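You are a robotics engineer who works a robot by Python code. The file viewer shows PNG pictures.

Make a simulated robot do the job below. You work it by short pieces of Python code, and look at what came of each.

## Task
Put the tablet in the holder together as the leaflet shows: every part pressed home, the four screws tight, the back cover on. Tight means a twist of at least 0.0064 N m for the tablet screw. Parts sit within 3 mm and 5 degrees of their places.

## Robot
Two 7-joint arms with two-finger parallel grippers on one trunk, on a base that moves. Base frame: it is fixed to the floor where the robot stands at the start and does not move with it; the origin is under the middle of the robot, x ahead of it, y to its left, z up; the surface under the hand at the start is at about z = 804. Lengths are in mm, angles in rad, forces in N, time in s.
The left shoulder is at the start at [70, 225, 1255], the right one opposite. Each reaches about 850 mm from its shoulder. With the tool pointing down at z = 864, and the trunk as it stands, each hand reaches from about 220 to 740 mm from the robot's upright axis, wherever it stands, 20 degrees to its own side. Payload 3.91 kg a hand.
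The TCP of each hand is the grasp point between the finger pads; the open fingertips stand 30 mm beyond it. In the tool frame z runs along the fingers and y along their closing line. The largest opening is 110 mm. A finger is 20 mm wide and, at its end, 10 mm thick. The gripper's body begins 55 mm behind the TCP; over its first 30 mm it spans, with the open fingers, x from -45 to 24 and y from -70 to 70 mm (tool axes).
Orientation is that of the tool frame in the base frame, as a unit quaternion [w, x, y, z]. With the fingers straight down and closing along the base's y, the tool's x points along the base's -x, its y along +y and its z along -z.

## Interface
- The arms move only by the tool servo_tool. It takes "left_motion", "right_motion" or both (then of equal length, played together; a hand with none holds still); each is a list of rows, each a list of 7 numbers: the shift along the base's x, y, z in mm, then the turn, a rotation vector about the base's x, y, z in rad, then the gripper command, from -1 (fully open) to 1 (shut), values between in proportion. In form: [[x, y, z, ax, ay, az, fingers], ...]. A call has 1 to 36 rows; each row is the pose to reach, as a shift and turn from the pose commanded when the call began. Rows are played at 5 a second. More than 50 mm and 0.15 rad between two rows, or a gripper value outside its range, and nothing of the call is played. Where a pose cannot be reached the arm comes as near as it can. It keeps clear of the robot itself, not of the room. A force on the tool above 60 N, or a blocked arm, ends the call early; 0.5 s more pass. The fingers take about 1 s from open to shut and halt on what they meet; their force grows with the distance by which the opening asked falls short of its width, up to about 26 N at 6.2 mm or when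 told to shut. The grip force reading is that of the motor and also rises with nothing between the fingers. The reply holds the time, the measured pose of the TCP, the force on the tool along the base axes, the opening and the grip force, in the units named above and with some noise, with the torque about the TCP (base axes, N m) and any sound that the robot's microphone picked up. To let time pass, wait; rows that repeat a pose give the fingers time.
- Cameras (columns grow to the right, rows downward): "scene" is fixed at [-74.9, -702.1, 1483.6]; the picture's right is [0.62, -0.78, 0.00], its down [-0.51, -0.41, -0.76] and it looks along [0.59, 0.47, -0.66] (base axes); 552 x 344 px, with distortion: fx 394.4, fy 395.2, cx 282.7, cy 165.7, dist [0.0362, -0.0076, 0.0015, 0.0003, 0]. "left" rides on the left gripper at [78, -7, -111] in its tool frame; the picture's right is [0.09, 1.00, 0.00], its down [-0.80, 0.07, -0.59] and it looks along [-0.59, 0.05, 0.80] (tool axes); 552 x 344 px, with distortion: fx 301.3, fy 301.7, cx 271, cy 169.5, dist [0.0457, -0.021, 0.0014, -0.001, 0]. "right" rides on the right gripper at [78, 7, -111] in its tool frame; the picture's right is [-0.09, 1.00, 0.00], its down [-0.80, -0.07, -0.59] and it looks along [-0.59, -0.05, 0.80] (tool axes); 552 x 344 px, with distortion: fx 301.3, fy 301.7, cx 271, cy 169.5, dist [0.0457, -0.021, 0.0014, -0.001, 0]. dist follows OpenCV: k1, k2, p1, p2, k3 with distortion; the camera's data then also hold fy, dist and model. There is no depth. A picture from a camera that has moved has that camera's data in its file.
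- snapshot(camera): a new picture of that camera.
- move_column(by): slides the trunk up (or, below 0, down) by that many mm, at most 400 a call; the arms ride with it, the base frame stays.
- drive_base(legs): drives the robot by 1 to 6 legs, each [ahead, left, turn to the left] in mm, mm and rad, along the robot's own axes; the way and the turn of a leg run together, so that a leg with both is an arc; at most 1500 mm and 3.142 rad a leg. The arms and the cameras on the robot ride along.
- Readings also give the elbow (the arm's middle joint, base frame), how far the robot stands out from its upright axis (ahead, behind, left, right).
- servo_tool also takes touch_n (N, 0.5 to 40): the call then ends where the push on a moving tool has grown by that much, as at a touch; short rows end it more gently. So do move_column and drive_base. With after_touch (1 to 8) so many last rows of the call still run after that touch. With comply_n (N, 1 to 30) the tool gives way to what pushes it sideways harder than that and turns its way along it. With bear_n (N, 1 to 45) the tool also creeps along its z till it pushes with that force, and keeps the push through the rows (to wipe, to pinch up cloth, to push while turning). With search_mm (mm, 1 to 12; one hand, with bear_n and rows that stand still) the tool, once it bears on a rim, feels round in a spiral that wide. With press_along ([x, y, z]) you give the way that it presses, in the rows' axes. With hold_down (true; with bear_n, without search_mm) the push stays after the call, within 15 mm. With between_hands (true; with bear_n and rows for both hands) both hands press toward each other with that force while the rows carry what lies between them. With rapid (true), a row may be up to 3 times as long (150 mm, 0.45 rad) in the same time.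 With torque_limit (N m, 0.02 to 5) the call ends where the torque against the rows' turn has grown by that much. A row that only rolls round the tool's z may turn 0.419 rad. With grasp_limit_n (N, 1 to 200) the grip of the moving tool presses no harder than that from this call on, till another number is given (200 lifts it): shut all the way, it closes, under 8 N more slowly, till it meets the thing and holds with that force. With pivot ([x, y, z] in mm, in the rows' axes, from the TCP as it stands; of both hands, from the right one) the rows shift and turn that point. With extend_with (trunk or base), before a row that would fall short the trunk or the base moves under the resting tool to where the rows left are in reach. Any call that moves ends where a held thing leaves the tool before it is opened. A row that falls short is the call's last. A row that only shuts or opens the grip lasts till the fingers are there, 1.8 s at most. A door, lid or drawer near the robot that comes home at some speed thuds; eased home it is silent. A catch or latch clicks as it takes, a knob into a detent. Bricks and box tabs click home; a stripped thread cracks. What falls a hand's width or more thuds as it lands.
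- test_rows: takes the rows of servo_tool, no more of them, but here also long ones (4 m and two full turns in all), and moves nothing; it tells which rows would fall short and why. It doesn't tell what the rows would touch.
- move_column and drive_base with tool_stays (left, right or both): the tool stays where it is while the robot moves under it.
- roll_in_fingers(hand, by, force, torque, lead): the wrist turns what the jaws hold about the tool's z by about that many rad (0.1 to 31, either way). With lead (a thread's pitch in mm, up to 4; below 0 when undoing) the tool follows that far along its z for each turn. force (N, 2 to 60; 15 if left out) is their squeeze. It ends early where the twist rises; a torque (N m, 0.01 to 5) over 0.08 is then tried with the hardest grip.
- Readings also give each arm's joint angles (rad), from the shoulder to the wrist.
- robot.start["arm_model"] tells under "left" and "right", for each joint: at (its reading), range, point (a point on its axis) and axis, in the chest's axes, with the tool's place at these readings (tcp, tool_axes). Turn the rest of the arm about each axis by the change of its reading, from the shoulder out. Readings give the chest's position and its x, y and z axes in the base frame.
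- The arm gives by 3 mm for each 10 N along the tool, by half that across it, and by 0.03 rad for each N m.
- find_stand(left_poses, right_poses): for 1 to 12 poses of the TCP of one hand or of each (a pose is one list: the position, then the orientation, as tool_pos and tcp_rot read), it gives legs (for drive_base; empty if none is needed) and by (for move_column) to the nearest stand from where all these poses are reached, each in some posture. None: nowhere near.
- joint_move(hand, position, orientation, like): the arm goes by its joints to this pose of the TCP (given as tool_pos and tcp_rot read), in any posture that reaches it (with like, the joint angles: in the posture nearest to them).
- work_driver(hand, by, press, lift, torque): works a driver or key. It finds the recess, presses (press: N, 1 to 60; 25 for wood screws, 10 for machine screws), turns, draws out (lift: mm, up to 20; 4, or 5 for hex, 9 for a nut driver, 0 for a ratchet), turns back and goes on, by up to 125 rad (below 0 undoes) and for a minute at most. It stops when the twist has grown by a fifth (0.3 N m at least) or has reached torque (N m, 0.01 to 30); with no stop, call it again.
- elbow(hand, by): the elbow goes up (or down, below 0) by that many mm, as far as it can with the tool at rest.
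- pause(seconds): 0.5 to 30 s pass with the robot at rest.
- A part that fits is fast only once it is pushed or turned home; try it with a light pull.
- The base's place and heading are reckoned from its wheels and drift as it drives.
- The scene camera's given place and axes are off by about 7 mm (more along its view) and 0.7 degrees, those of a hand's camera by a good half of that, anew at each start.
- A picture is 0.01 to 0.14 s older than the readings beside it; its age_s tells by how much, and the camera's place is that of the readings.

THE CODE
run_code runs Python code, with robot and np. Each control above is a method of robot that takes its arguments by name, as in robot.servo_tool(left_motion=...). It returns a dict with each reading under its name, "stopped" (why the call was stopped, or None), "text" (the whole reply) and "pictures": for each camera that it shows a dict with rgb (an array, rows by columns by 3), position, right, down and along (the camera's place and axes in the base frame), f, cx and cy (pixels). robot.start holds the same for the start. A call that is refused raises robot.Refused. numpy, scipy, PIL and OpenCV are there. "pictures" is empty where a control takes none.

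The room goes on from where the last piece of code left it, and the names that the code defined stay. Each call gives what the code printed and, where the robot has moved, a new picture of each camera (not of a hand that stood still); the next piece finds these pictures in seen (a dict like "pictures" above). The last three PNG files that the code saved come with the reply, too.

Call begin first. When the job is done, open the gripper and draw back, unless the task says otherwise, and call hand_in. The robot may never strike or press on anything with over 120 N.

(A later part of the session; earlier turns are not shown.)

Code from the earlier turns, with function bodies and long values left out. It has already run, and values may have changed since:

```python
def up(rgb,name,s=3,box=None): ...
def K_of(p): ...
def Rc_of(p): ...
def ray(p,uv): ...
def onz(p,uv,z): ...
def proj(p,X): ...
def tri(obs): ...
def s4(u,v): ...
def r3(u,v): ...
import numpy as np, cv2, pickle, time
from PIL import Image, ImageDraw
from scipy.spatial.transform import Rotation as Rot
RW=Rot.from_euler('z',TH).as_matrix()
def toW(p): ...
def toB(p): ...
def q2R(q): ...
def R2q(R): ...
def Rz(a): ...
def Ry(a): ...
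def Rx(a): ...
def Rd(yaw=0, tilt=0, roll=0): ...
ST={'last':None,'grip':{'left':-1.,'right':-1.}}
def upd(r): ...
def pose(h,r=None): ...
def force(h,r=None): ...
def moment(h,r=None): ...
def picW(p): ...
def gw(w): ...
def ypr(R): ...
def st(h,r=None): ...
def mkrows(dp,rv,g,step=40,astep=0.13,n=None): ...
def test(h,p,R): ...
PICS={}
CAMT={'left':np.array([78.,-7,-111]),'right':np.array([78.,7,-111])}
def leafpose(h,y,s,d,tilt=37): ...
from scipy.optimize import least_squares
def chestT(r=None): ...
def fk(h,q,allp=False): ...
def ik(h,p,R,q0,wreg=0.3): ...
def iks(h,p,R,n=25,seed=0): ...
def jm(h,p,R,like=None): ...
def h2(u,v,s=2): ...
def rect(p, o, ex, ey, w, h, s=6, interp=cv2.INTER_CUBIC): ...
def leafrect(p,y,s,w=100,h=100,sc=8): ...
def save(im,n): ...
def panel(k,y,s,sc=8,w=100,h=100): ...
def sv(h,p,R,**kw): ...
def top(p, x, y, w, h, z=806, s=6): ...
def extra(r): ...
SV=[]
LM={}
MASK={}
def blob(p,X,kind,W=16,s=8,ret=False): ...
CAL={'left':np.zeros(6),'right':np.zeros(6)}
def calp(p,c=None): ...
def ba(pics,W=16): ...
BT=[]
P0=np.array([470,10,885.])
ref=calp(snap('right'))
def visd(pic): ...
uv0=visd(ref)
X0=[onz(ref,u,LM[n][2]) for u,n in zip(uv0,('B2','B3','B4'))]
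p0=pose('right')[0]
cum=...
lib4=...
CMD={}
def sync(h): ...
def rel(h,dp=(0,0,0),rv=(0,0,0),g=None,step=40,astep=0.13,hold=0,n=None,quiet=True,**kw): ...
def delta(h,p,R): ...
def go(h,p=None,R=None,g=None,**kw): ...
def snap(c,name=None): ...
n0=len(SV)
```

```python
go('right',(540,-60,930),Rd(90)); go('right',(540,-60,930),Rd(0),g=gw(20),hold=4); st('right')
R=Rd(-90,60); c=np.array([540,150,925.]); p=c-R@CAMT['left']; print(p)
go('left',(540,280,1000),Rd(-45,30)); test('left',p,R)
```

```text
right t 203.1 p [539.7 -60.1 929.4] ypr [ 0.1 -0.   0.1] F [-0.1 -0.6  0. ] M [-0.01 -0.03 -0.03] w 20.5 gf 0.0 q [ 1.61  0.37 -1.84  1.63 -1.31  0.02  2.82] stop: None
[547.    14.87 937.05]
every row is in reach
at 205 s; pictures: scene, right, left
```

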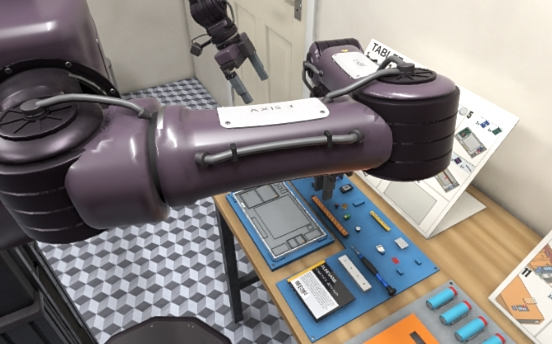

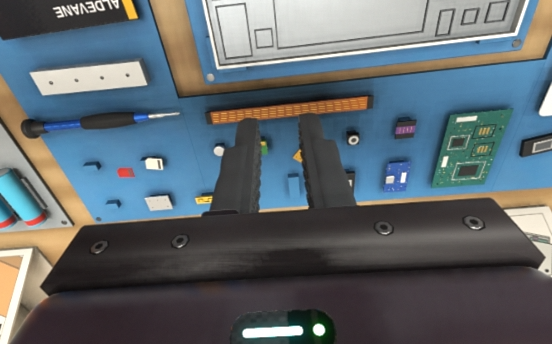

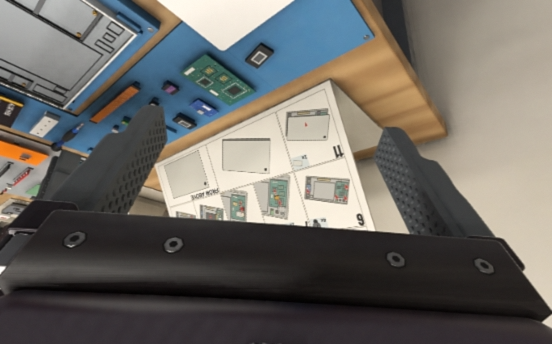

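```python
c=np.array([540,160,920.]); p=c-R@CAMT['left']
go('left',p+[0,60,0],R); go('left',p,R,hold=2,step=20); st('left')
f1=snap('left')
go('right',None,Rd(90),hold=2); f2=snap('left'); st('right')
save(np.hstack([rect(f1,(540+40,-40,960),(-1,0,0),(0,0,-1),80,80,10),rect(f2,(540+40,-50,960),(-1,0,0),(0,0,-1),80,80,10)]),'a.png')
```

```text
left t 209.5 p [547.6  24.  930.7] ypr [-89.6  59.8  -0.4] F [0.4 0.3 0. ] M [0.01 0.02 0.02] w 110.0 gf 0.0 q [ 1.29  0.83 -1.81  1.69 -0.35  0.47  0.93] stop: None
right t 212.5 p [540.6 -58.8 930.4] ypr [90.2  0.2  0.3] F [-0.4  0.1 -0.2] M [ 0.02  0.01 -0.03] w 20.5 gf 0.1 q [ 1.79  0.31 -2.07  1.67 -1.12  0.17  1.35] stop: None
at 213 s; pictures: scene, right, left, a.png
```

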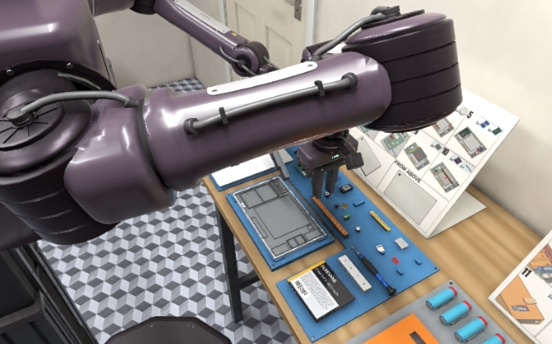

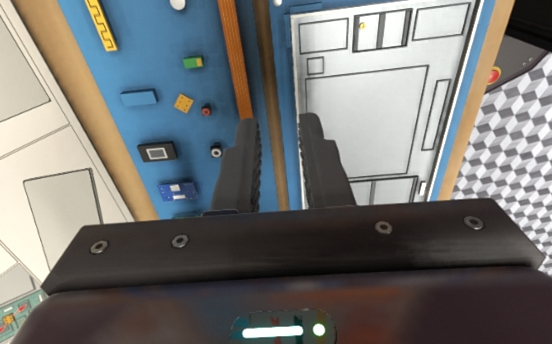

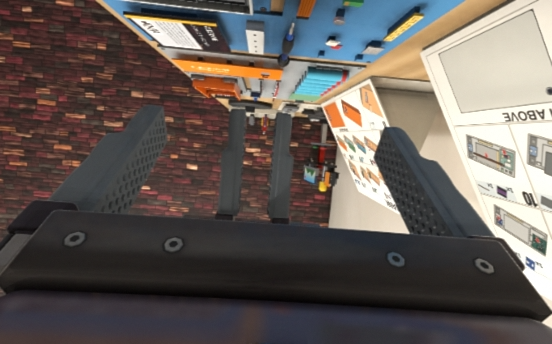

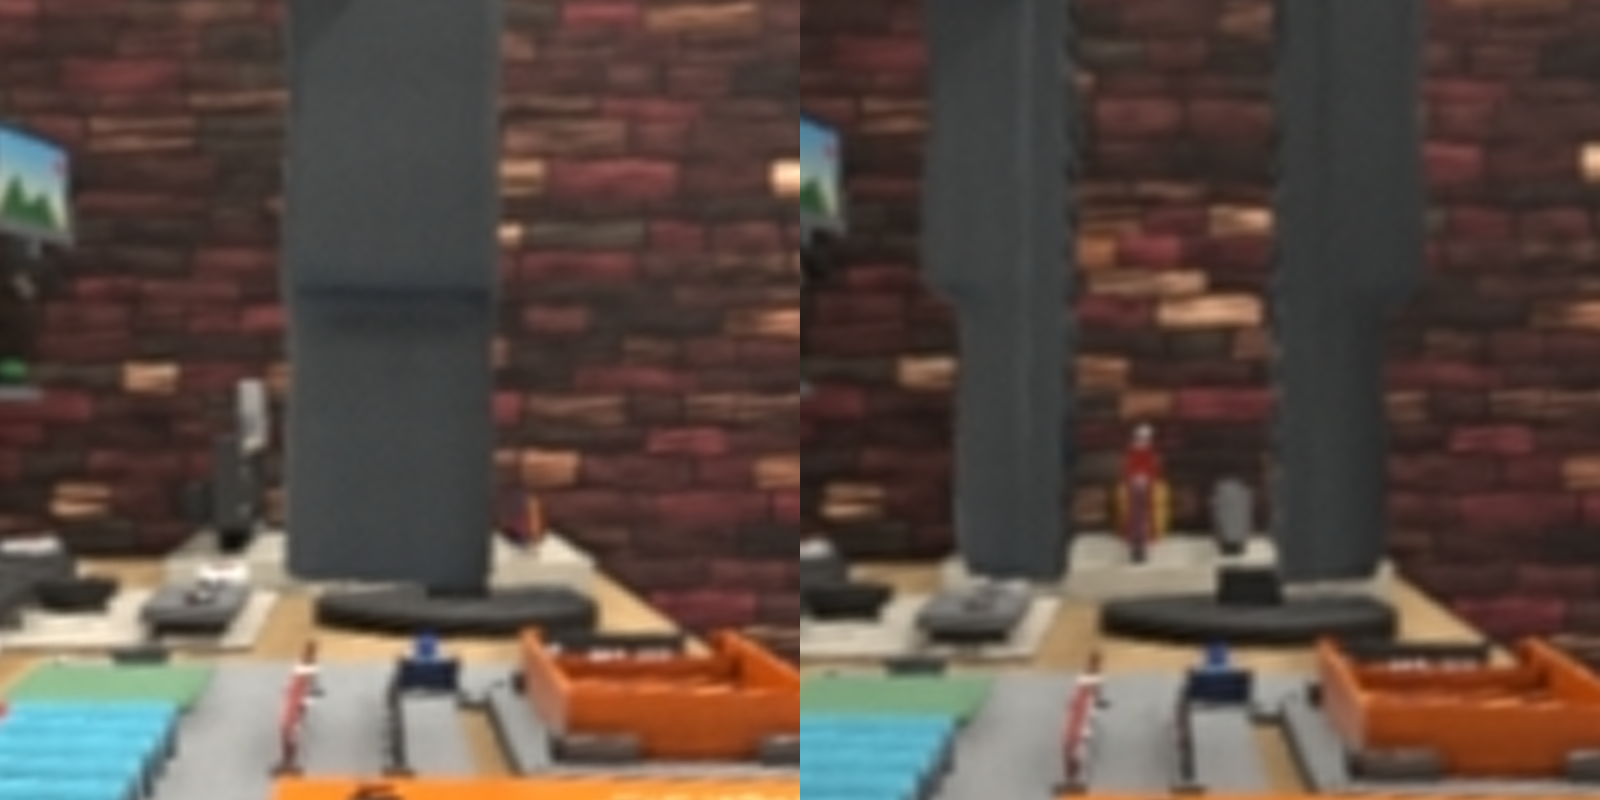

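```python
go('left',p+[0,80,20],R)
go('right',(520,-300,960),Rd(30),g=-1)
go('left',(480,80,930),Rd(-45))
nL=len(SV)
for p,yaw,t in [((470,10,900),0,0),((470,60,870),0,0),((470,-50,870),0,0),((470,40,890),-45,0),((470,60,870),-90,0),((470,-60,870),-90,0),((470,0,890),-135,0),((470,60,870),-180,0),((470,-60,870),-180,0),((470,20,890),-225,0),((470,60,870),-270,0),((470,-50,870),-270,0),((470,60,880),-180,-15),((470,-40,880),-180,-15),((470,0,880),-90,-15),((480,70,875),0,-18),((480,-50,875),0,-18),((640,70,865),0,0),((660,100,865),0,-10),((640,170,870),0,0),((640,120,870),-90,0),((560,210,900),0,0),((430,210,900),0,0),((480,210,960),-90,0)]:
    pic=sv('left',p,Rd(yaw,t)); print(p,(pose('left')[0]-p).round(1),ypr(pose('left')[1]).round(2))
    if ST['last']['stopped']: break
obs,res=ba(SV,20);obs,res=ba(SV,16);obs,res=ba(SV,12)
for k,v in LM.items(): print(k,v)
SV=[calp(p) for p in SV]
save(top(SV[nL+15],462,62,130,150,811,10),'a.png')
save(top(SV[nL+16],462,-50,130,150,811,10),'b.png')
save(top(SV[nL+18],640,85,150,100,810,10),'c.png')
```

```text
(470, 10, 900) [-0.4  0.5  0.8] [ 0.01 -0.25  0.07]
(470, 60, 870) [-0.7 -1.1 -0.2] [ 0.01 -0.16  0.2 ]
(470, -50, 870) [1.2 1.3 0.2] [ 0.01 -0.25  0.07]
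(470, 40, 890) [ 0.7 -1.1 -1.1] [-45.08  -0.25  -0.03]
(470, 60, 870) [ 0.  -0.7 -1.3] [-89.94  -0.38  -0.16]
(470, -60, 870) [ 0.8 -0.2  0. ] [-89.94  -0.29  -0.22]
(470, 0, 890) [-0.8 -0.4  0.6] [-134.88   -0.13   -0.09]
(470, 60, 870) [ 0.1 -0.7 -0.9] [179.9   -0.2   -0.16]
(470, -60, 870) [ 0.3 -0.  -1.3] [-179.99   -0.09   -0.13]
(470, 20, 890) [ 0.6 -0.6  0. ] [135.02  -0.06   0.1 ]
(470, 60, 870) [ 1.4  0.1 -1.9] [89.75 -0.03  0.16]
(470, -50, 870) [-0.  -0.2 -2.8] [90.    0.16  0.03]
(470, 60, 880) [ 0.7  0.3 -0.2] [179.84 -14.89   0.03]
(470, -40, 880) [ 1.  -0.3 -1.8] [179.84 -14.89   0.03]
(470, 0, 880) [ 3.  -1.2 -0.7] [-89.57 -15.3   -0.12]
(480, 70, 875) [ 0.9 -1.7 -1. ] [ -0.01 -17.99   0.14]
(480, -50, 875) [ 1.4 -0.2 -0.3] [  0.09 -17.97   0.04]
(640, 70, 865) [-0.3 -1.8 -0.6] [-0.1  -0.31 -0.18]
(660, 100, 865) [ 0.8 -0.9  0.1] [ -0.19 -10.2    0.04]
(640, 170, 870) [-0.5 -1.2 -0.3] [-0.1  -0.11 -0.02]
(640, 120, 870) [ 0.7 -0.7 -0.9] [-89.68  -0.41   0.  ]
(560, 210, 900) [ 1.2 -0.9 -1. ] [ 0.15 -0.13  0.09]
(430, 210, 900) [ 0.4 -0.5 -0.5] [ 0.01 -0.27  0.18]
(480, 210, 960) [ 2.2 -0.9 -2.1] [-89.94  -0.44  -0.25]
139 rms 1.1348395639855906 med 0.6654444652521789 [('left', array([-2.64, -0.58,  0.85]), array([-0.02,  0.38, -0.45])), ('right', array([-5.32, -0.53, -5.32]), array([-0.31,  0.21,  0.35]))]
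147 rms 1.1273678693403897 med 0.6728324502791025 [('left', array([-2.54, -0.24,  0.89]), array([ 0.09,  0.36, -0.48])), ('right', array([-5.39,  0.03, -5.47]), array([-0.17,  0.21,  0.41]))]
155 rms 1.1890357174134847 med 0.7075967150739189 [('left', array([-2.48, -0.3 ,  0.55]), array([ 0.04,  0.34, -0.48])), ('right', array([-5.55, -0.16, -5.76]), array([-0.27,  0.27,  0.39]))]
B1 [489.78  94.37 818.3 ]
B2 [490.09  54.24 818.28]
B3 [432.22  93.37 818.47]
B4 [478.48 -90.73 818.79]
H1 [532.53 114.85 813.94]
H2 [390.41 113.54 812.33]
H3 [ 535.96 -110.29  813.98]
H4 [ 395.6  -113.23  815.22]
S1 [ 528.88 -172.6   816.24]
S2 [ 529.44 -192.69  815.86]
S3 [ 529.66 -212.52  816.15]
S4 [ 530.17 -232.53  815.8 ]
at 270 s; pictures: scene, right, left, a.png, b.png, c.png
```

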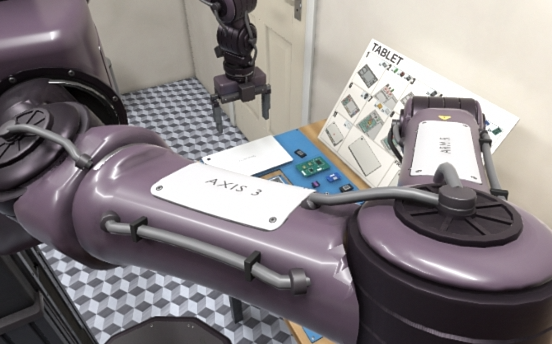

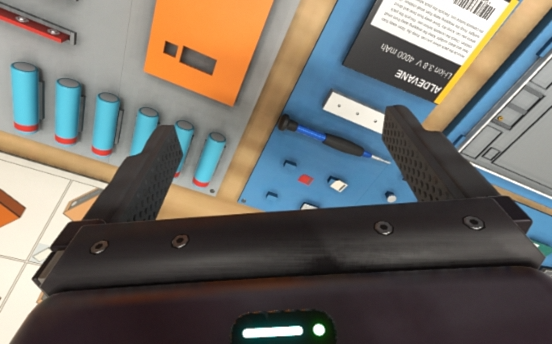

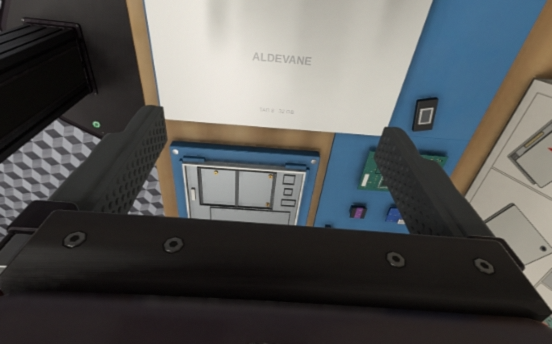

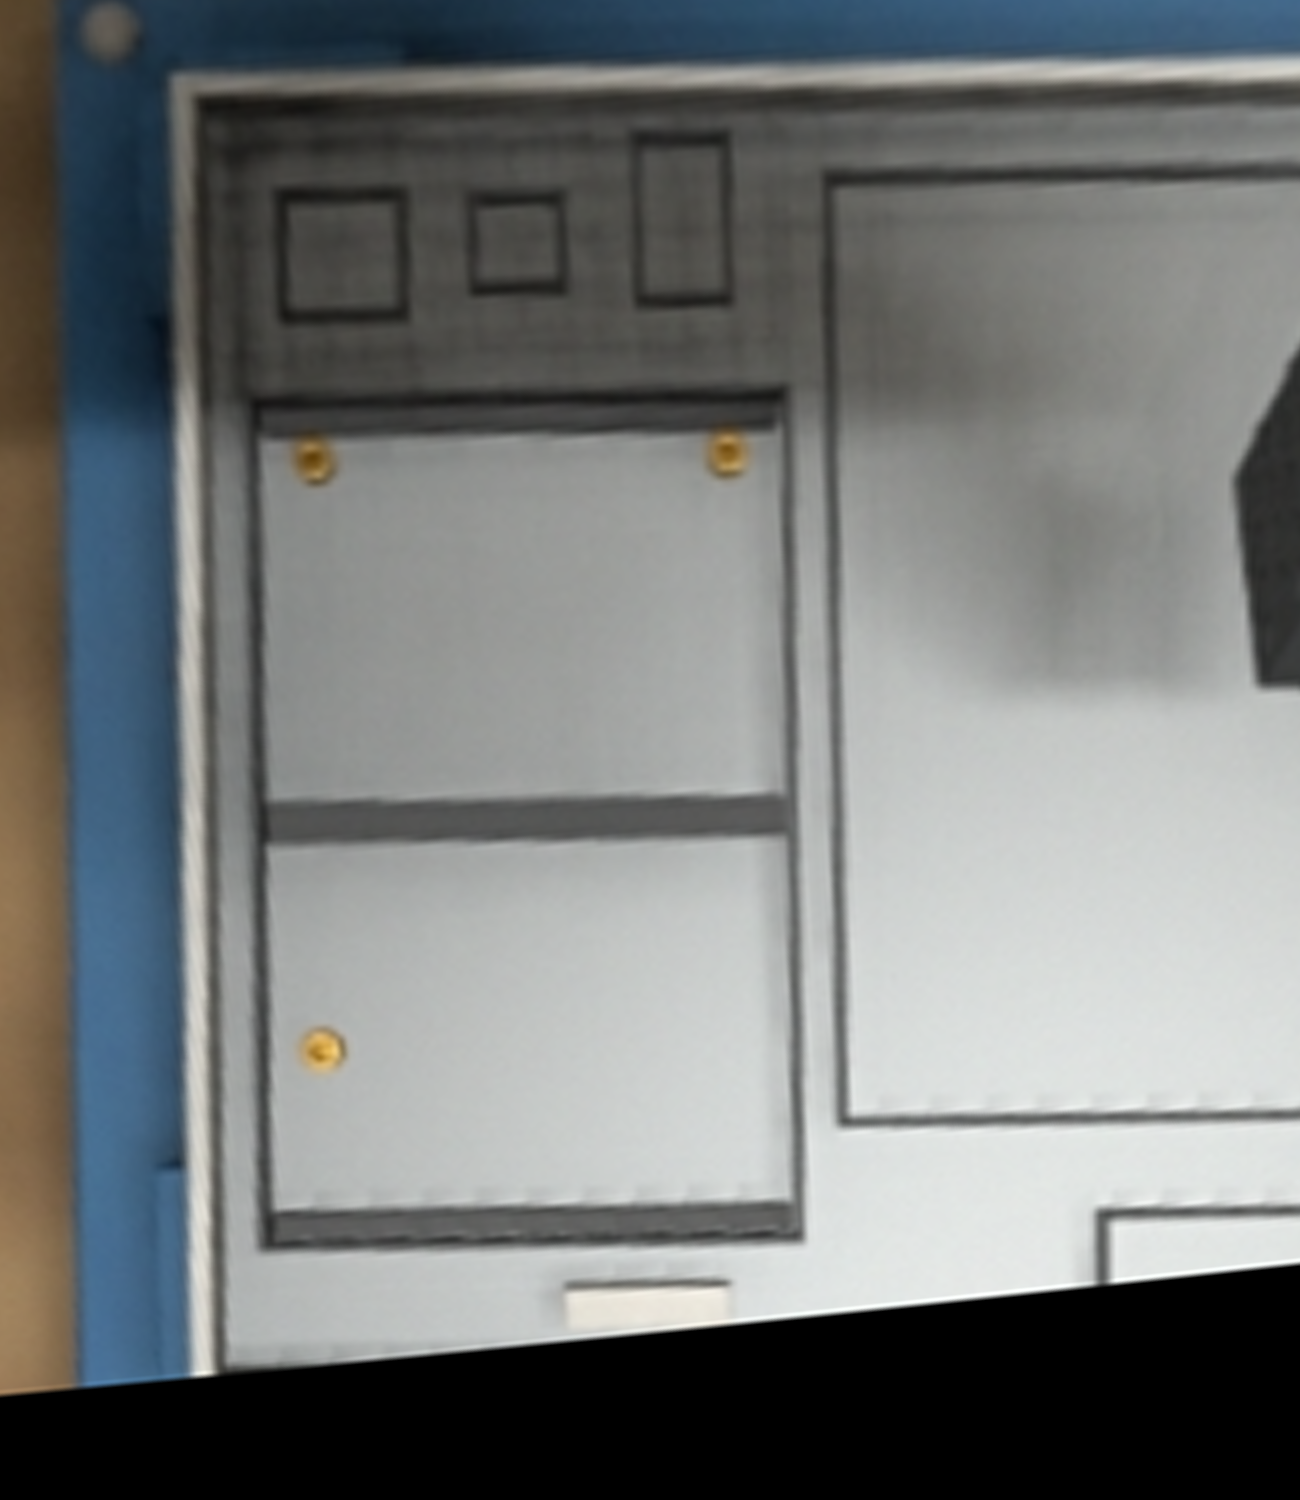

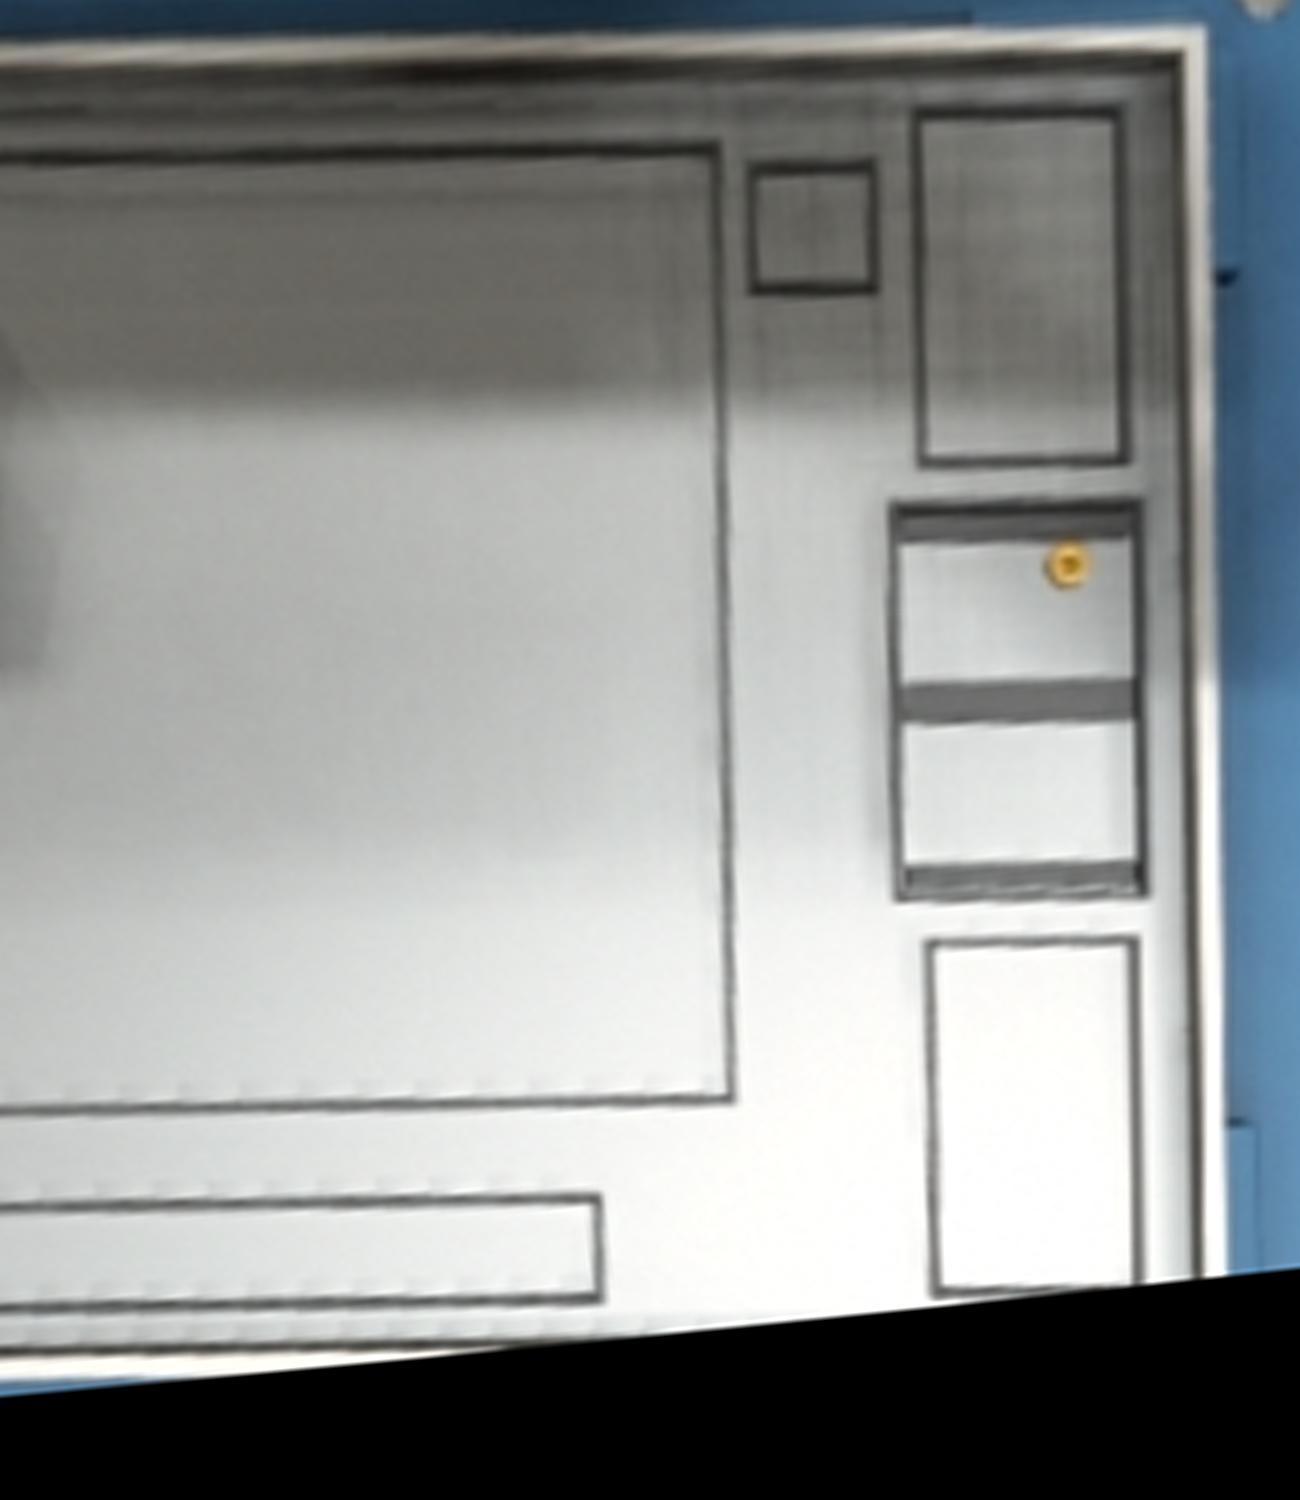

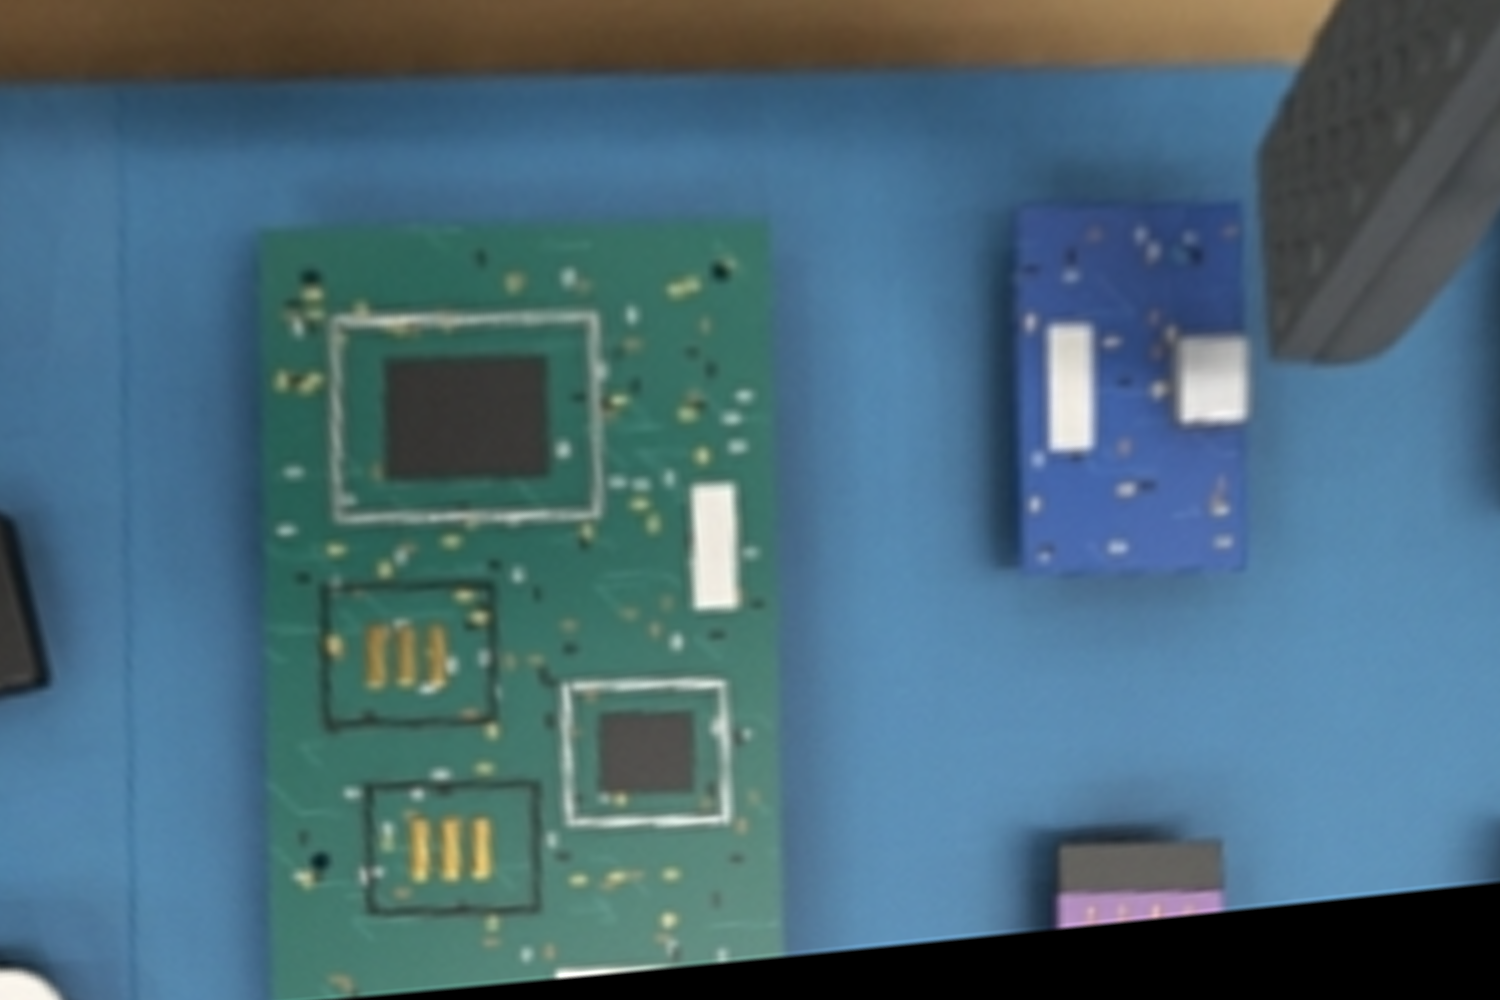

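```python
lib5=r'''
from scipy.ndimage import map_coordinates, gaussian_filter1d
def fproj(pos,Rc,X,p):
    Xc=(X-pos)@Rc
    z=np.maximum(Xc[...,2],1e-3); x=Xc[...,0]/z;y=Xc[...,1]/z;k1,k2,p1,p2,k3=p['dist'];r2=np.minimum(x*x+y*y,2.0);f=1+k1*r2+k2*r2*r2
    return np.stack([p['f']*(x*f+2*p1*x*y+p2*(r2+2*x*x))+p['cx'],p['fy']*(y*f+p1*(r2+2*y*y)+2*p2*x*y)+p['cy']],-1)
def samp(img,uv): return map_coordinates(img,[uv[...,1],uv[...,0]],order=3,mode='nearest',prefilter=True)
def T2W(a): return np.array(a,float)@Rz(TF[3]).T+TF[:3]
def W2T(X): return (np.array(X,float)-TF[:3])@Rz(TF[3])
def edge_samples(names,d=2.5):
    out=[]
    for n in names:
        x0,x1,y0,y1,z=RC[n]
        for e in EDG.get(n,(0,1,2,3)):
            lo,hi=(y0,y1) if e<2 else (x0,x1)
            k=max(2,int((hi-lo-4)/(d if hi-lo<40 else 2*d))+1)
            for t in np.linspace(lo+2.2,hi-2.2,k):
                out.append((n,e,t))
    return out
def edge_pts(es):
    P=np.array([[RC[n][e],t,RC[n][4]] if e<2 else [t,RC[n][e],RC[n][4]] for n,e,t in es])
    N=np.array([[1.,0,0] if e<2 else [0,1.,0] for n,e,t in es]); return P,N
def detect(p,es,mask,rng=2.0,thr=0.10):
    g=np.asarray(p['rgb']).astype(float).mean(2)
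    P,N=edge_pts(es); A=N[:,[1,0,2]]
    s=np.arange(-rng-1.5,rng+1.51,0.1)
    X=T2W(P[:,None,None]+s[None,:,None,None]*N[:,None,None]+np.array([-.8,0,.8])[None,None,:,None]*A[:,None,None])
    uv=fproj(p['position'],Rc_of(p),X,p)
    ok=((uv[...,0]>2)&(uv[...,0]<549)&(uv[...,1]>2)&(uv[...,1]<341)).all((1,2))
    ui=np.clip(uv.round().astype(int),0,[551,343]); ok&=~mask[ui[...,1],ui[...,0]].astype(bool).any((1,2))
    prof=gaussian_filter1d(samp(g,uv).mean(2),2,axis=1)
    k=13; resp=(np.minimum(prof[:,:-2*k],prof[:,2*k:])-prof[:,k:-k])/np.maximum(prof.max(1,keepdims=True),20)
    r2=(prof[:,:-2*k]+prof[:,2*k:])/2-prof[:,k:-k]; ss=s[k:-k]
    i=resp.argmax(1); ar=np.arange(len(es)); ok&=(resp[ar,i]>thr)&(i>2)&(i<len(ss)-3)
    i=np.clip(i,3,len(ss)-4); w=np.maximum(r2[ar[:,None],i[:,None]+np.arange(-3,4)]-0.7*r2[ar,i][:,None],1e-6)
    off=(ss[i[:,None]+np.arange(-3,4)]*w).sum(1)/w.sum(1)
    Y=T2W(P+off[:,None]*N); d=Y-p['position']; dc=d@Rc_of(p); dc/=np.linalg.norm(dc,axis=1,keepdims=True)
    return np.where(ok)[0],dc[ok]
def edge_res(pos,Rc,dc,P,N):
    o=W2T(pos); d=dc@Rc.T@Rz(TF[3])
    X=o+d*((P[:,2]-o[2])/d[:,2])[:,None]
    return ((X-P)*N).sum(1)
'''
exec(lib5)
TF=np.array([464.,2.,815.5,1.15]); RC={}; EDG={'main':(2,3),'blue':(2,3)}
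def fromrect(p,cx,cy,uvs):
    X=np.array([[cx+75-v/10,cy+65-u/10,811] for u,v in uvs]); return W2T(onz(p,proj(p,X),815.5))
pa,pb=SV[nL+15],SV[nL+16]
def mk(X,z=0.): 
    xs=np.sort(X[:,0]);ys=np.sort(X[:,1]); return np.array([xs[:2].mean(),xs[2:].mean(),ys[:2].mean(),ys[2:].mean(),z])
RC['rcam']=mk(fromrect(pa,462,62,[(281,195),(405,192),(406,316),(284,319)]))
RC['fcam']=mk(fromrect(pa,462,62,[(473,198),(563,196),(564,288),(475,290)]))
RC['jack']=mk(fromrect(pa,462,62,[(635,139),(727,137),(729,299),(638,301)]))
RC['main']=mk(fromrect(pa,462,62,[(256,403),(785,392),(800,1235),(266,1245)]),0.8)
RC['bat']=mk(np.r_[fromrect(pa,462,62,[(828,181),(845,1121)]),fromrect(pb,462,-50,[(717,150),(731,1100)])])
RC['ant']=mk(np.r_[fromrect(pa,462,62,[(1103,1213),(1105,1314)]),fromrect(pb,462,-50,[(599,1197),(601,1298)])])
RC['vib']=mk(fromrect(pb,462,-50,[(751,167),(874,164),(876,289),(754,291)]))
RC['spk1']=mk(fromrect(pb,462,-50,[(916,113),(1120,110),(1127,460),(922,463)]))
RC['blue']=mk(fromrect(pb,462,-50,[(894,507),(1138,503),(1145,893),(900,896)]),0.8)
RC['spk2']=mk(fromrect(pb,462,-50,[(929,943),(1135,939),(1140,1291),(935,1295)]))
for k,v in RC.items(): print(k,v)
from scipy.sparse import lil_matrix
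names=list(RC)
def rawpose(p):
    raw=p.get('raw',p); return np.array(raw['position']),Rc_of(raw)
def campose(p,cal,e):
    pos,Rc=rawpose(p); pos=pos+Rc@cal[:3]; Rc=Rc@Rot.from_rotvec(cal[3:6]).as_matrix()
    tcp=p['tool'][0]; dR=Rot.from_rotvec(e[3:6]).as_matrix()
    return tcp+e[:3]+dR@(pos-tcp),dR@Rc
def withpose(p,pos,Rc):
    q=dict(p); q['raw']=p.get('raw',{k:p[k] for k in ('position','right','down','along')}); q['position']=pos; q['right'],q['down'],q['along']=Rc.T; return q
ALL=[p for p in SV+BT[::2] if p['tool'][0][0]<545 and -130<p['tool'][0][1]<130]
EE=np.zeros((len(ALL),6)); print(len(ALL))
def bigba(rng):
    global EE,TF
    es=edge_samples(names); D=[]
    for p,e in zip(ALL,EE): D.append(detect(withpose(p,*campose(p,CAL[p['cam']],e)),es,MASK[p['cam']],rng))
    ni=np.array([names.index(n) for n,e,t in es]); ei=np.array([e for n,e,t in es]); P0,N=edge_pts(es)
    nr=len(names)*5; x0=np.r_[CAL['left'],CAL['right'],TF[2:],np.concatenate([RC[n] for n in names]),EE.ravel()]; g=14+nr
    def f(x):
        TF[2:]=x[12:14]; rc=x[14:g].reshape(-1,5); P=P0.copy(); P[np.arange(len(es)),ei//2]=rc[ni,ei]; P[:,2]=rc[ni,4]
        out=[]
        for p,(idx,dc),e in zip(ALL,D,x[g:].reshape(-1,6)):
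            pos,Rc=campose(p,x[:6] if p['cam']=='left' else x[6:12],e)
            r=edge_res(pos,Rc,dc,P[idx],N[idx])/0.12; out.append(np.sign(r)*np.sqrt(2*np.log1p(r*r/2)*1.0)*0.6)
        return np.r_[np.concatenate(out),(x[g:].reshape(-1,6)/[.6,.6,.6,.0035,.0035,.0035]).ravel(),x[:12]/np.tile([4,4,4,.007,.007,.007],2),rc[:,4]/[5 if n in('main','blue') else 0.3 for n in names],(x[14:g]-x0[14:g])/20]
    x=x0.copy()
    for it in range(8):
        r0=f(x); J=np.zeros((len(r0),len(x))); hs=np.r_[np.tile([1e-3]*3+[1e-5]*3,2),1e-3,1e-3,[1e-3]*nr]
        for j in range(g):
            y=x.copy();y[j]+=hs[j];J[:,j]=(f(y)-r0)/hs[j]
        own=np.r_[np.concatenate([np.full(len(d[0]),i) for i,d in enumerate(D)]),np.repeat(np.arange(len(ALL)),6)].astype(int)
        for j in range(6):
            h=1e-3 if j<3 else 1e-5; y=x.copy(); y[g+j::6]+=h; d=(f(y)-r0)/h
            J[np.arange(len(own)),g+6*own+j]=d[:len(own)]
        H=J.T@J; dx=-np.linalg.solve(H+1e-6*np.eye(len(x)),J.T@r0)
        for a in (1,.5,.25,.1):
            if (f(x+a*dx)**2).sum()<(r0**2).sum(): x=x+a*dx;break
    r0=f(x); sd=np.sqrt(np.diag(np.linalg.inv(H)))
    CAL['left'],CAL['right']=x[:6].copy(),x[6:12].copy(); EE=x[g:].reshape(-1,6).copy()
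    for n,v in zip(names,x[14:g].reshape(-1,5)): RC[n]=v.copy()
    m=sum(len(d[0]) for d in D)
    print(m,'med res mm',np.median(np.abs(r0[:m]))/0.6*0.12,[(h,c[:3],np.degrees(c[3:])) for h,c in CAL.items()],TF,'sd',sd[:3],np.degrees(sd[3:6]),sd[12:14],'EE',EE[:,:3].std(0),np.degrees(EE[:,3:].std(0)))
t0=time.time(); bigba(2.5); bigba(2.0); bigba(1.2); print(time.time()-t0)
for k,v in RC.items(): print(k,v,'size',v[1]-v[0],v[3]-v[2],'W',T2W([(v[0]+v[1])/2,(v[2]+v[3])/2,v[4]]))
```

```text
rcam [41.52 53.63 82.88 94.9   0.  ]
fcam [43.96 52.94 67.43 76.17  0.  ]
jack [42.56 58.39 51.32 60.26  0.  ]
main [-48.92  33.36  46.19  98.11   0.8 ]
bat [-37.89  54.41 -59.63  41.58   0.  ]
ant [-57.11 -47.24 -46.3   16.66   0.  ]
vib [ 41.06  53.23 -75.16 -63.19   0.  ]
spk1 [ 23.91  58.1  -99.31 -79.33   0.  ]
blue [ -18.37   19.67 -100.26  -76.37    0.8 ]
spk2 [-57.32 -22.93 -99.05 -78.97   0.  ]
39
6878 med res mm 0.030145117380440404 [('left', array([-1.97,  0.3 , -0.25]), array([-0.  ,  0.27, -0.68])), ('right', array([-4.1 ,  3.79, -6.58]), array([ 0.59, -0.03,  0.15]))] [464.     2.   819.37   1.09] sd [0.24 0.54 0.89] [0.05 0.08 0.1 ] [0.98 0.11] EE [0.6  0.78 0.63] [0.07 0.07 0.05]
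7206 med res mm 0.02940656176700418 [('left', array([-1.97,  0.5 , -0.63]), array([-0.02,  0.28, -0.7 ])), ('right', array([-4.12,  4.06, -6.93]), array([ 0.59, -0.02,  0.14]))] [464.     2.   819.86   1.1 ] sd [0.23 0.54 0.88] [0.05 0.08 0.1 ] [0.97 0.11] EE [0.62 0.79 0.64] [0.07 0.07 0.05]
7293 med res mm 0.02942857488215106 [('left', array([-1.98,  0.52, -0.64]), array([-0.01,  0.28, -0.7 ])), ('right', array([-4.13,  4.08, -6.94]), array([ 0.59, -0.02,  0.14]))] [464.    2.  819.9   1.1] sd [0.23 0.54 0.88] [0.05 0.08 0.1 ] [0.97 0.11] EE [0.62 0.8  0.64] [0.07 0.07 0.05]
41.80220007896423
rcam [41.07 52.7  82.87 94.52 -0.04] size 11.630409385988699 11.648892614026579 W [509.18  91.58 819.86]
fcam [43.57 52.2  67.45 76.1  -0.02] size 8.624709303400124 8.652262670868836 W [510.5   74.68 819.88]
jack [42.08 57.73 51.51 60.18 -0.01] size 15.655148910662085 8.664953996797024 W [512.82  58.79 819.89]
main [-48.92  33.36  46.1   97.49   0.56] size 82.28439551738839 51.396505315807104 W [454.84  73.63 820.46]
bat [-37.58  53.73 -59.54  41.76   0.02] size 91.3126132014495 101.29917392306797 W [472.24  -6.73 819.91]
ant [-56.55 -46.84 -46.58  16.84   0.05] size 9.708086102451091 63.42456607321565 W [412.6  -13.86 819.95]
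vib [ 40.1   51.73 -74.5  -62.83  -0.02] size 11.637187304192032 11.665269512440524 W [511.23 -65.77 819.88]
spk1 [ 23.16  56.79 -98.41 -78.78  -0.01] size 33.62393709565664 19.6349418211569 W [505.67 -85.81 819.89]
blue [-18.37  19.67 -99.33 -75.8    0.61] size 38.04930310676937 23.53006812205058 W [466.33 -85.54 820.51]
spk2 [-56.51 -22.93 -98.38 -78.76   0.02] size 33.57957593067913 19.620239372243574 W [425.99 -87.31 819.92]
at 270 s; pictures: none, as the robot has not moved
```

```python
lib6=r'''
def fmask(h,w,extra=4):
    # rough picture mask of the gripper at opening w
    p={'f':301.3,'fy':301.7,'cx':271.,'cy':169.5,'dist':np.array([0.0457,-0.021,0.0014,-0.001,0])}
    pos,Rc=camtool(h); m=np.zeros((344,552),np.uint8)
    for sg in (1,-1):
        for z0,z1,t in ((0,30.5,11),(-60,3,16)):
            X=np.array([[x,sg*y,z] for x in(-11,11) for y in(w/2-1,w/2+t) for z in(z0,z1)])
            cv2.fillConvexPoly(m,cv2.convexHull(fproj(pos,Rc,X,p).astype(np.int32)),1)
    poly=[(0,344),(25,280),(50,215),(530,190),(552,255),(552,344)] if h=='right' else [(0,344),(0,196),(510,228),(552,290),(552,344)]
    cv2.fillPoly(m,[np.array(poly)],1)
    return cv2.dilate(m,np.ones((extra,extra),np.uint8))
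NOM={}
def camtool(h):
    pos,Rc=NOM[h]; c=CAL[h]
    return pos+Rc@c[:3],Rc@Rot.from_rotvec(c[3:6]).as_matrix()
def toolof(p):
    pos,Rc=camtool(p['cam']); R=Rc_of(p)@Rc.T
    return p['position']-R@pos,R
ACTIVE=list(RC)
def locate(p,use=None,mask=None,verbose=True,rot=0.0012):
    es=edge_samples(use or ACTIVE); P,N=edge_pts(es)
    m=fmask(p['cam'],p['w']) if mask is None else mask
    e=np.zeros(6); cal=CAL[p['cam']]
    for rng in (2.5,1.5,1.0):
        idx,dc=detect(withpose(p,*campose(p,cal,e)),es,m,rng)
        if len(idx)<10: print('locate: too few',len(idx)); return p
        def f(e):
            pos,Rc=campose(p,cal,e); r=edge_res(pos,Rc,dc,P[idx],N[idx])/(0.12 if rng<2 else 0.3)
            return np.r_[np.sign(r)*np.sqrt(2*np.log1p(r*r/2))*0.6,e/[.7,.7,.7,rot,rot,rot]]
        s=least_squares(f,e,x_scale=[1,1,1,.005,.005,.005]); e=s.x
    q=withpose(p,*campose(p,cal,e)); q['e']=e
    if verbose: print('  locate n',len(idx),'med',(np.median(np.abs(s.fun[:-6]))*0.2).round(3),'e',e[:3],np.degrees(e[3:]),'tcp',toolof(q)[0],'vs cmd',toolof(q)[0]-p['cmd'][0])
    return q
def fmean(h,t=0.8):
    r=upd(robot.pause(seconds=t)); extra(r); return RW.T@np.array(r[h+'_mean force'])
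def touch(h,dz,n=2.0,step=1.0,**kw):
    r=rel(h,(0,0,-dz),step=step,touch_n=n,**kw); return r
'''
exec(lib6)
for h in ('left','right'):
    ps=[p for p in SV if p['cam']==h]
    pos=np.mean([p['tool'][1].T@(rawpose(p)[0]-p['tool'][0]) for p in ps],0)
    Rc=Rot.from_matrix([p['tool'][1].T@rawpose(p)[1] for p in ps]).mean().as_matrix()
    NOM[h]=(pos,Rc); print(h,pos,Rc.T.round(4),camtool(h)[0])
go('left',(470,0,900),Rd(0),g=1,hold=3); go('left',(470,0,860),hold=2)
a=locate(snap('left')); print(fmean('left'))
r=touch('left',16,2.0,0.6); print(fmean('left'),CMD['left'][0]); st('left')
b=locate(snap('left'))
```

```text
left [  78.14   -6.94 -111.21] [[ 0.09  1.    0.  ]
 [-0.8   0.07 -0.59]
 [-0.59  0.05  0.8 ]] [  77.93   -8.91 -112.03]
right [  78.33    7.02 -111.4 ] [[-0.09  1.   -0.  ]
 [-0.8  -0.07 -0.59]
 [-0.59 -0.05  0.8 ]] [  79.54    2.98 -119.41]
  locate n 246 med 0.026 e [ 0.21 -0.38 -0.63] [-0.09  0.02  0.  ] tcp [471.12  -1.44 859.83] vs cmd [ 1.12 -1.44 -0.17]
[ 0.26 -0.23  0.13]
   >> stopped in row 27 (left hand): the force on the tool changed by as much as was asked; the commanded pose now lies on the row's line, as far along as the tool got
left t 280.6 p [470.7  -2.2 845.2] ypr [ 0.  -0.2 -0. ] F [-0.1 -0.2 -0.9] M [-0.02 -0.01  0.01] w 0.2 gf 17.5 q [ 1.38  0.22 -1.84  1.61 -1.27 -0.2   2.96] stop: stopped in row 27 (left hand): the force on the tool changed by as much as was asked; the commanded pose now lies on the row's line, as far along as the tool got
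[-0.68 -0.12  0.75] [470.    0.  845.2]
left t 281.4 p [471.   -1.9 845. ] ypr [ 0.  -0.2 -0. ] F [0.3 0.  1.4] M [ 0.    0.02 -0.03] w 0.2 gf 18.2 q [ 1.38  0.22 -1.84  1.61 -1.27 -0.2   2.96] stop: None
  locate n 251 med 0.032 e [1.25 1.05 0.36] [-0.03 -0.01  0.01] tcp [471.33  -2.01 845.41] vs cmd [ 1.33 -2.01  0.21]
at 281 s; pictures: scene, left
```

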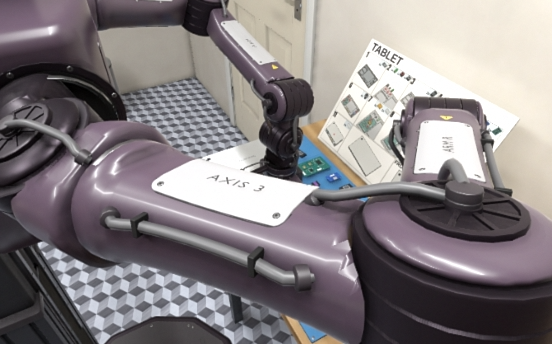

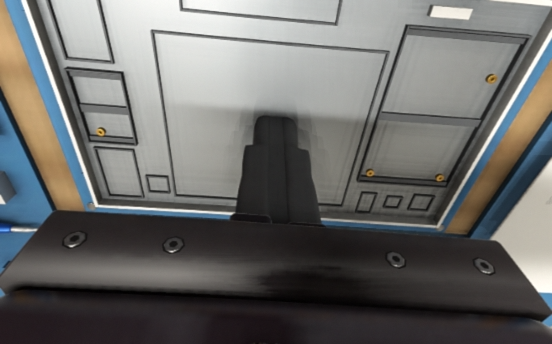

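```python
for i in range(3):
    rel('left',(0,0,-0.6),hold=1); F=fmean('left'); print(F,CMD['left'][0],pose('left')[0]); b=locate(snap('left'))
go('left',(470,0,870))
FP={'left':[],'right':[]}
for w in (0,30,60,110):
    rel('left',g=gw(w),hold=3); FP['left'].append(snap('left'))
def fingerplot(p,box,s=8):
    pos,Rc=camtool(p['cam']); im=Image.fromarray(p['rgb']).crop(box).resize(((box[2]-box[0])*s,(box[3]-box[1])*s),Image.BICUBIC); d=ImageDraw.Draw(im); w=p['w']
    for sg in (1,-1):
        for pts in ([(10,w/2,0),(10,w/2,30),(10,w/2+10,30),(10,w/2+10,0)],[(10,w/2,30),(-10,w/2,30),(-10,w/2,0)]):
            uv=fproj(pos,Rc,np.array(pts)*[1,sg,1],p); d.line([tuple((u-box[:2]+.5)*s) for u in uv],fill=(255,0,0),width=1)
    return np.array(im)
save(np.vstack([fingerplot(FP['left'][3],(120,90,430,170),5),fingerplot(FP['left'][1],(120,90,430,170),5),fingerplot(FP['left'][0],(120,90,430,170),5)]),'a.png')
save(np.vstack([fingerplot(SV[1],(120,90,430,170),5),fingerplot(SV[2],(120,90,430,170),5)]),'b.png')
```

```text
[-0.23 -0.53  0.89] [470.    0.  844.6] [471.04  -1.81 845.  ]
  locate n 250 med 0.028 e [1.27 1.02 0.45] [-0.03 -0.02  0.01] tcp [471.41  -1.89 845.41] vs cmd [ 1.41 -1.89  0.81]
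[-0.03 -1.39  3.98] [470.   0. 844.] [471.    -1.72 845.  ]
  locate n 250 med 0.029 e [ 1.45  0.39 -0.12] [-0.12  0.   -0.04] tcp [471.34  -1.88 845.36] vs cmd [ 1.34 -1.88  1.36]
[ 0.01 -1.18  3.65] [470.    0.  843.4] [470.96  -1.63 845.  ]
  locate n 250 med 0.029 e [ 1.46  0.4  -0.11] [-0.12  0.   -0.05] tcp [471.35  -1.87 845.36] vs cmd [ 1.35 -1.87  1.96]
at 292 s; pictures: scene, left, a.png, b.png
```

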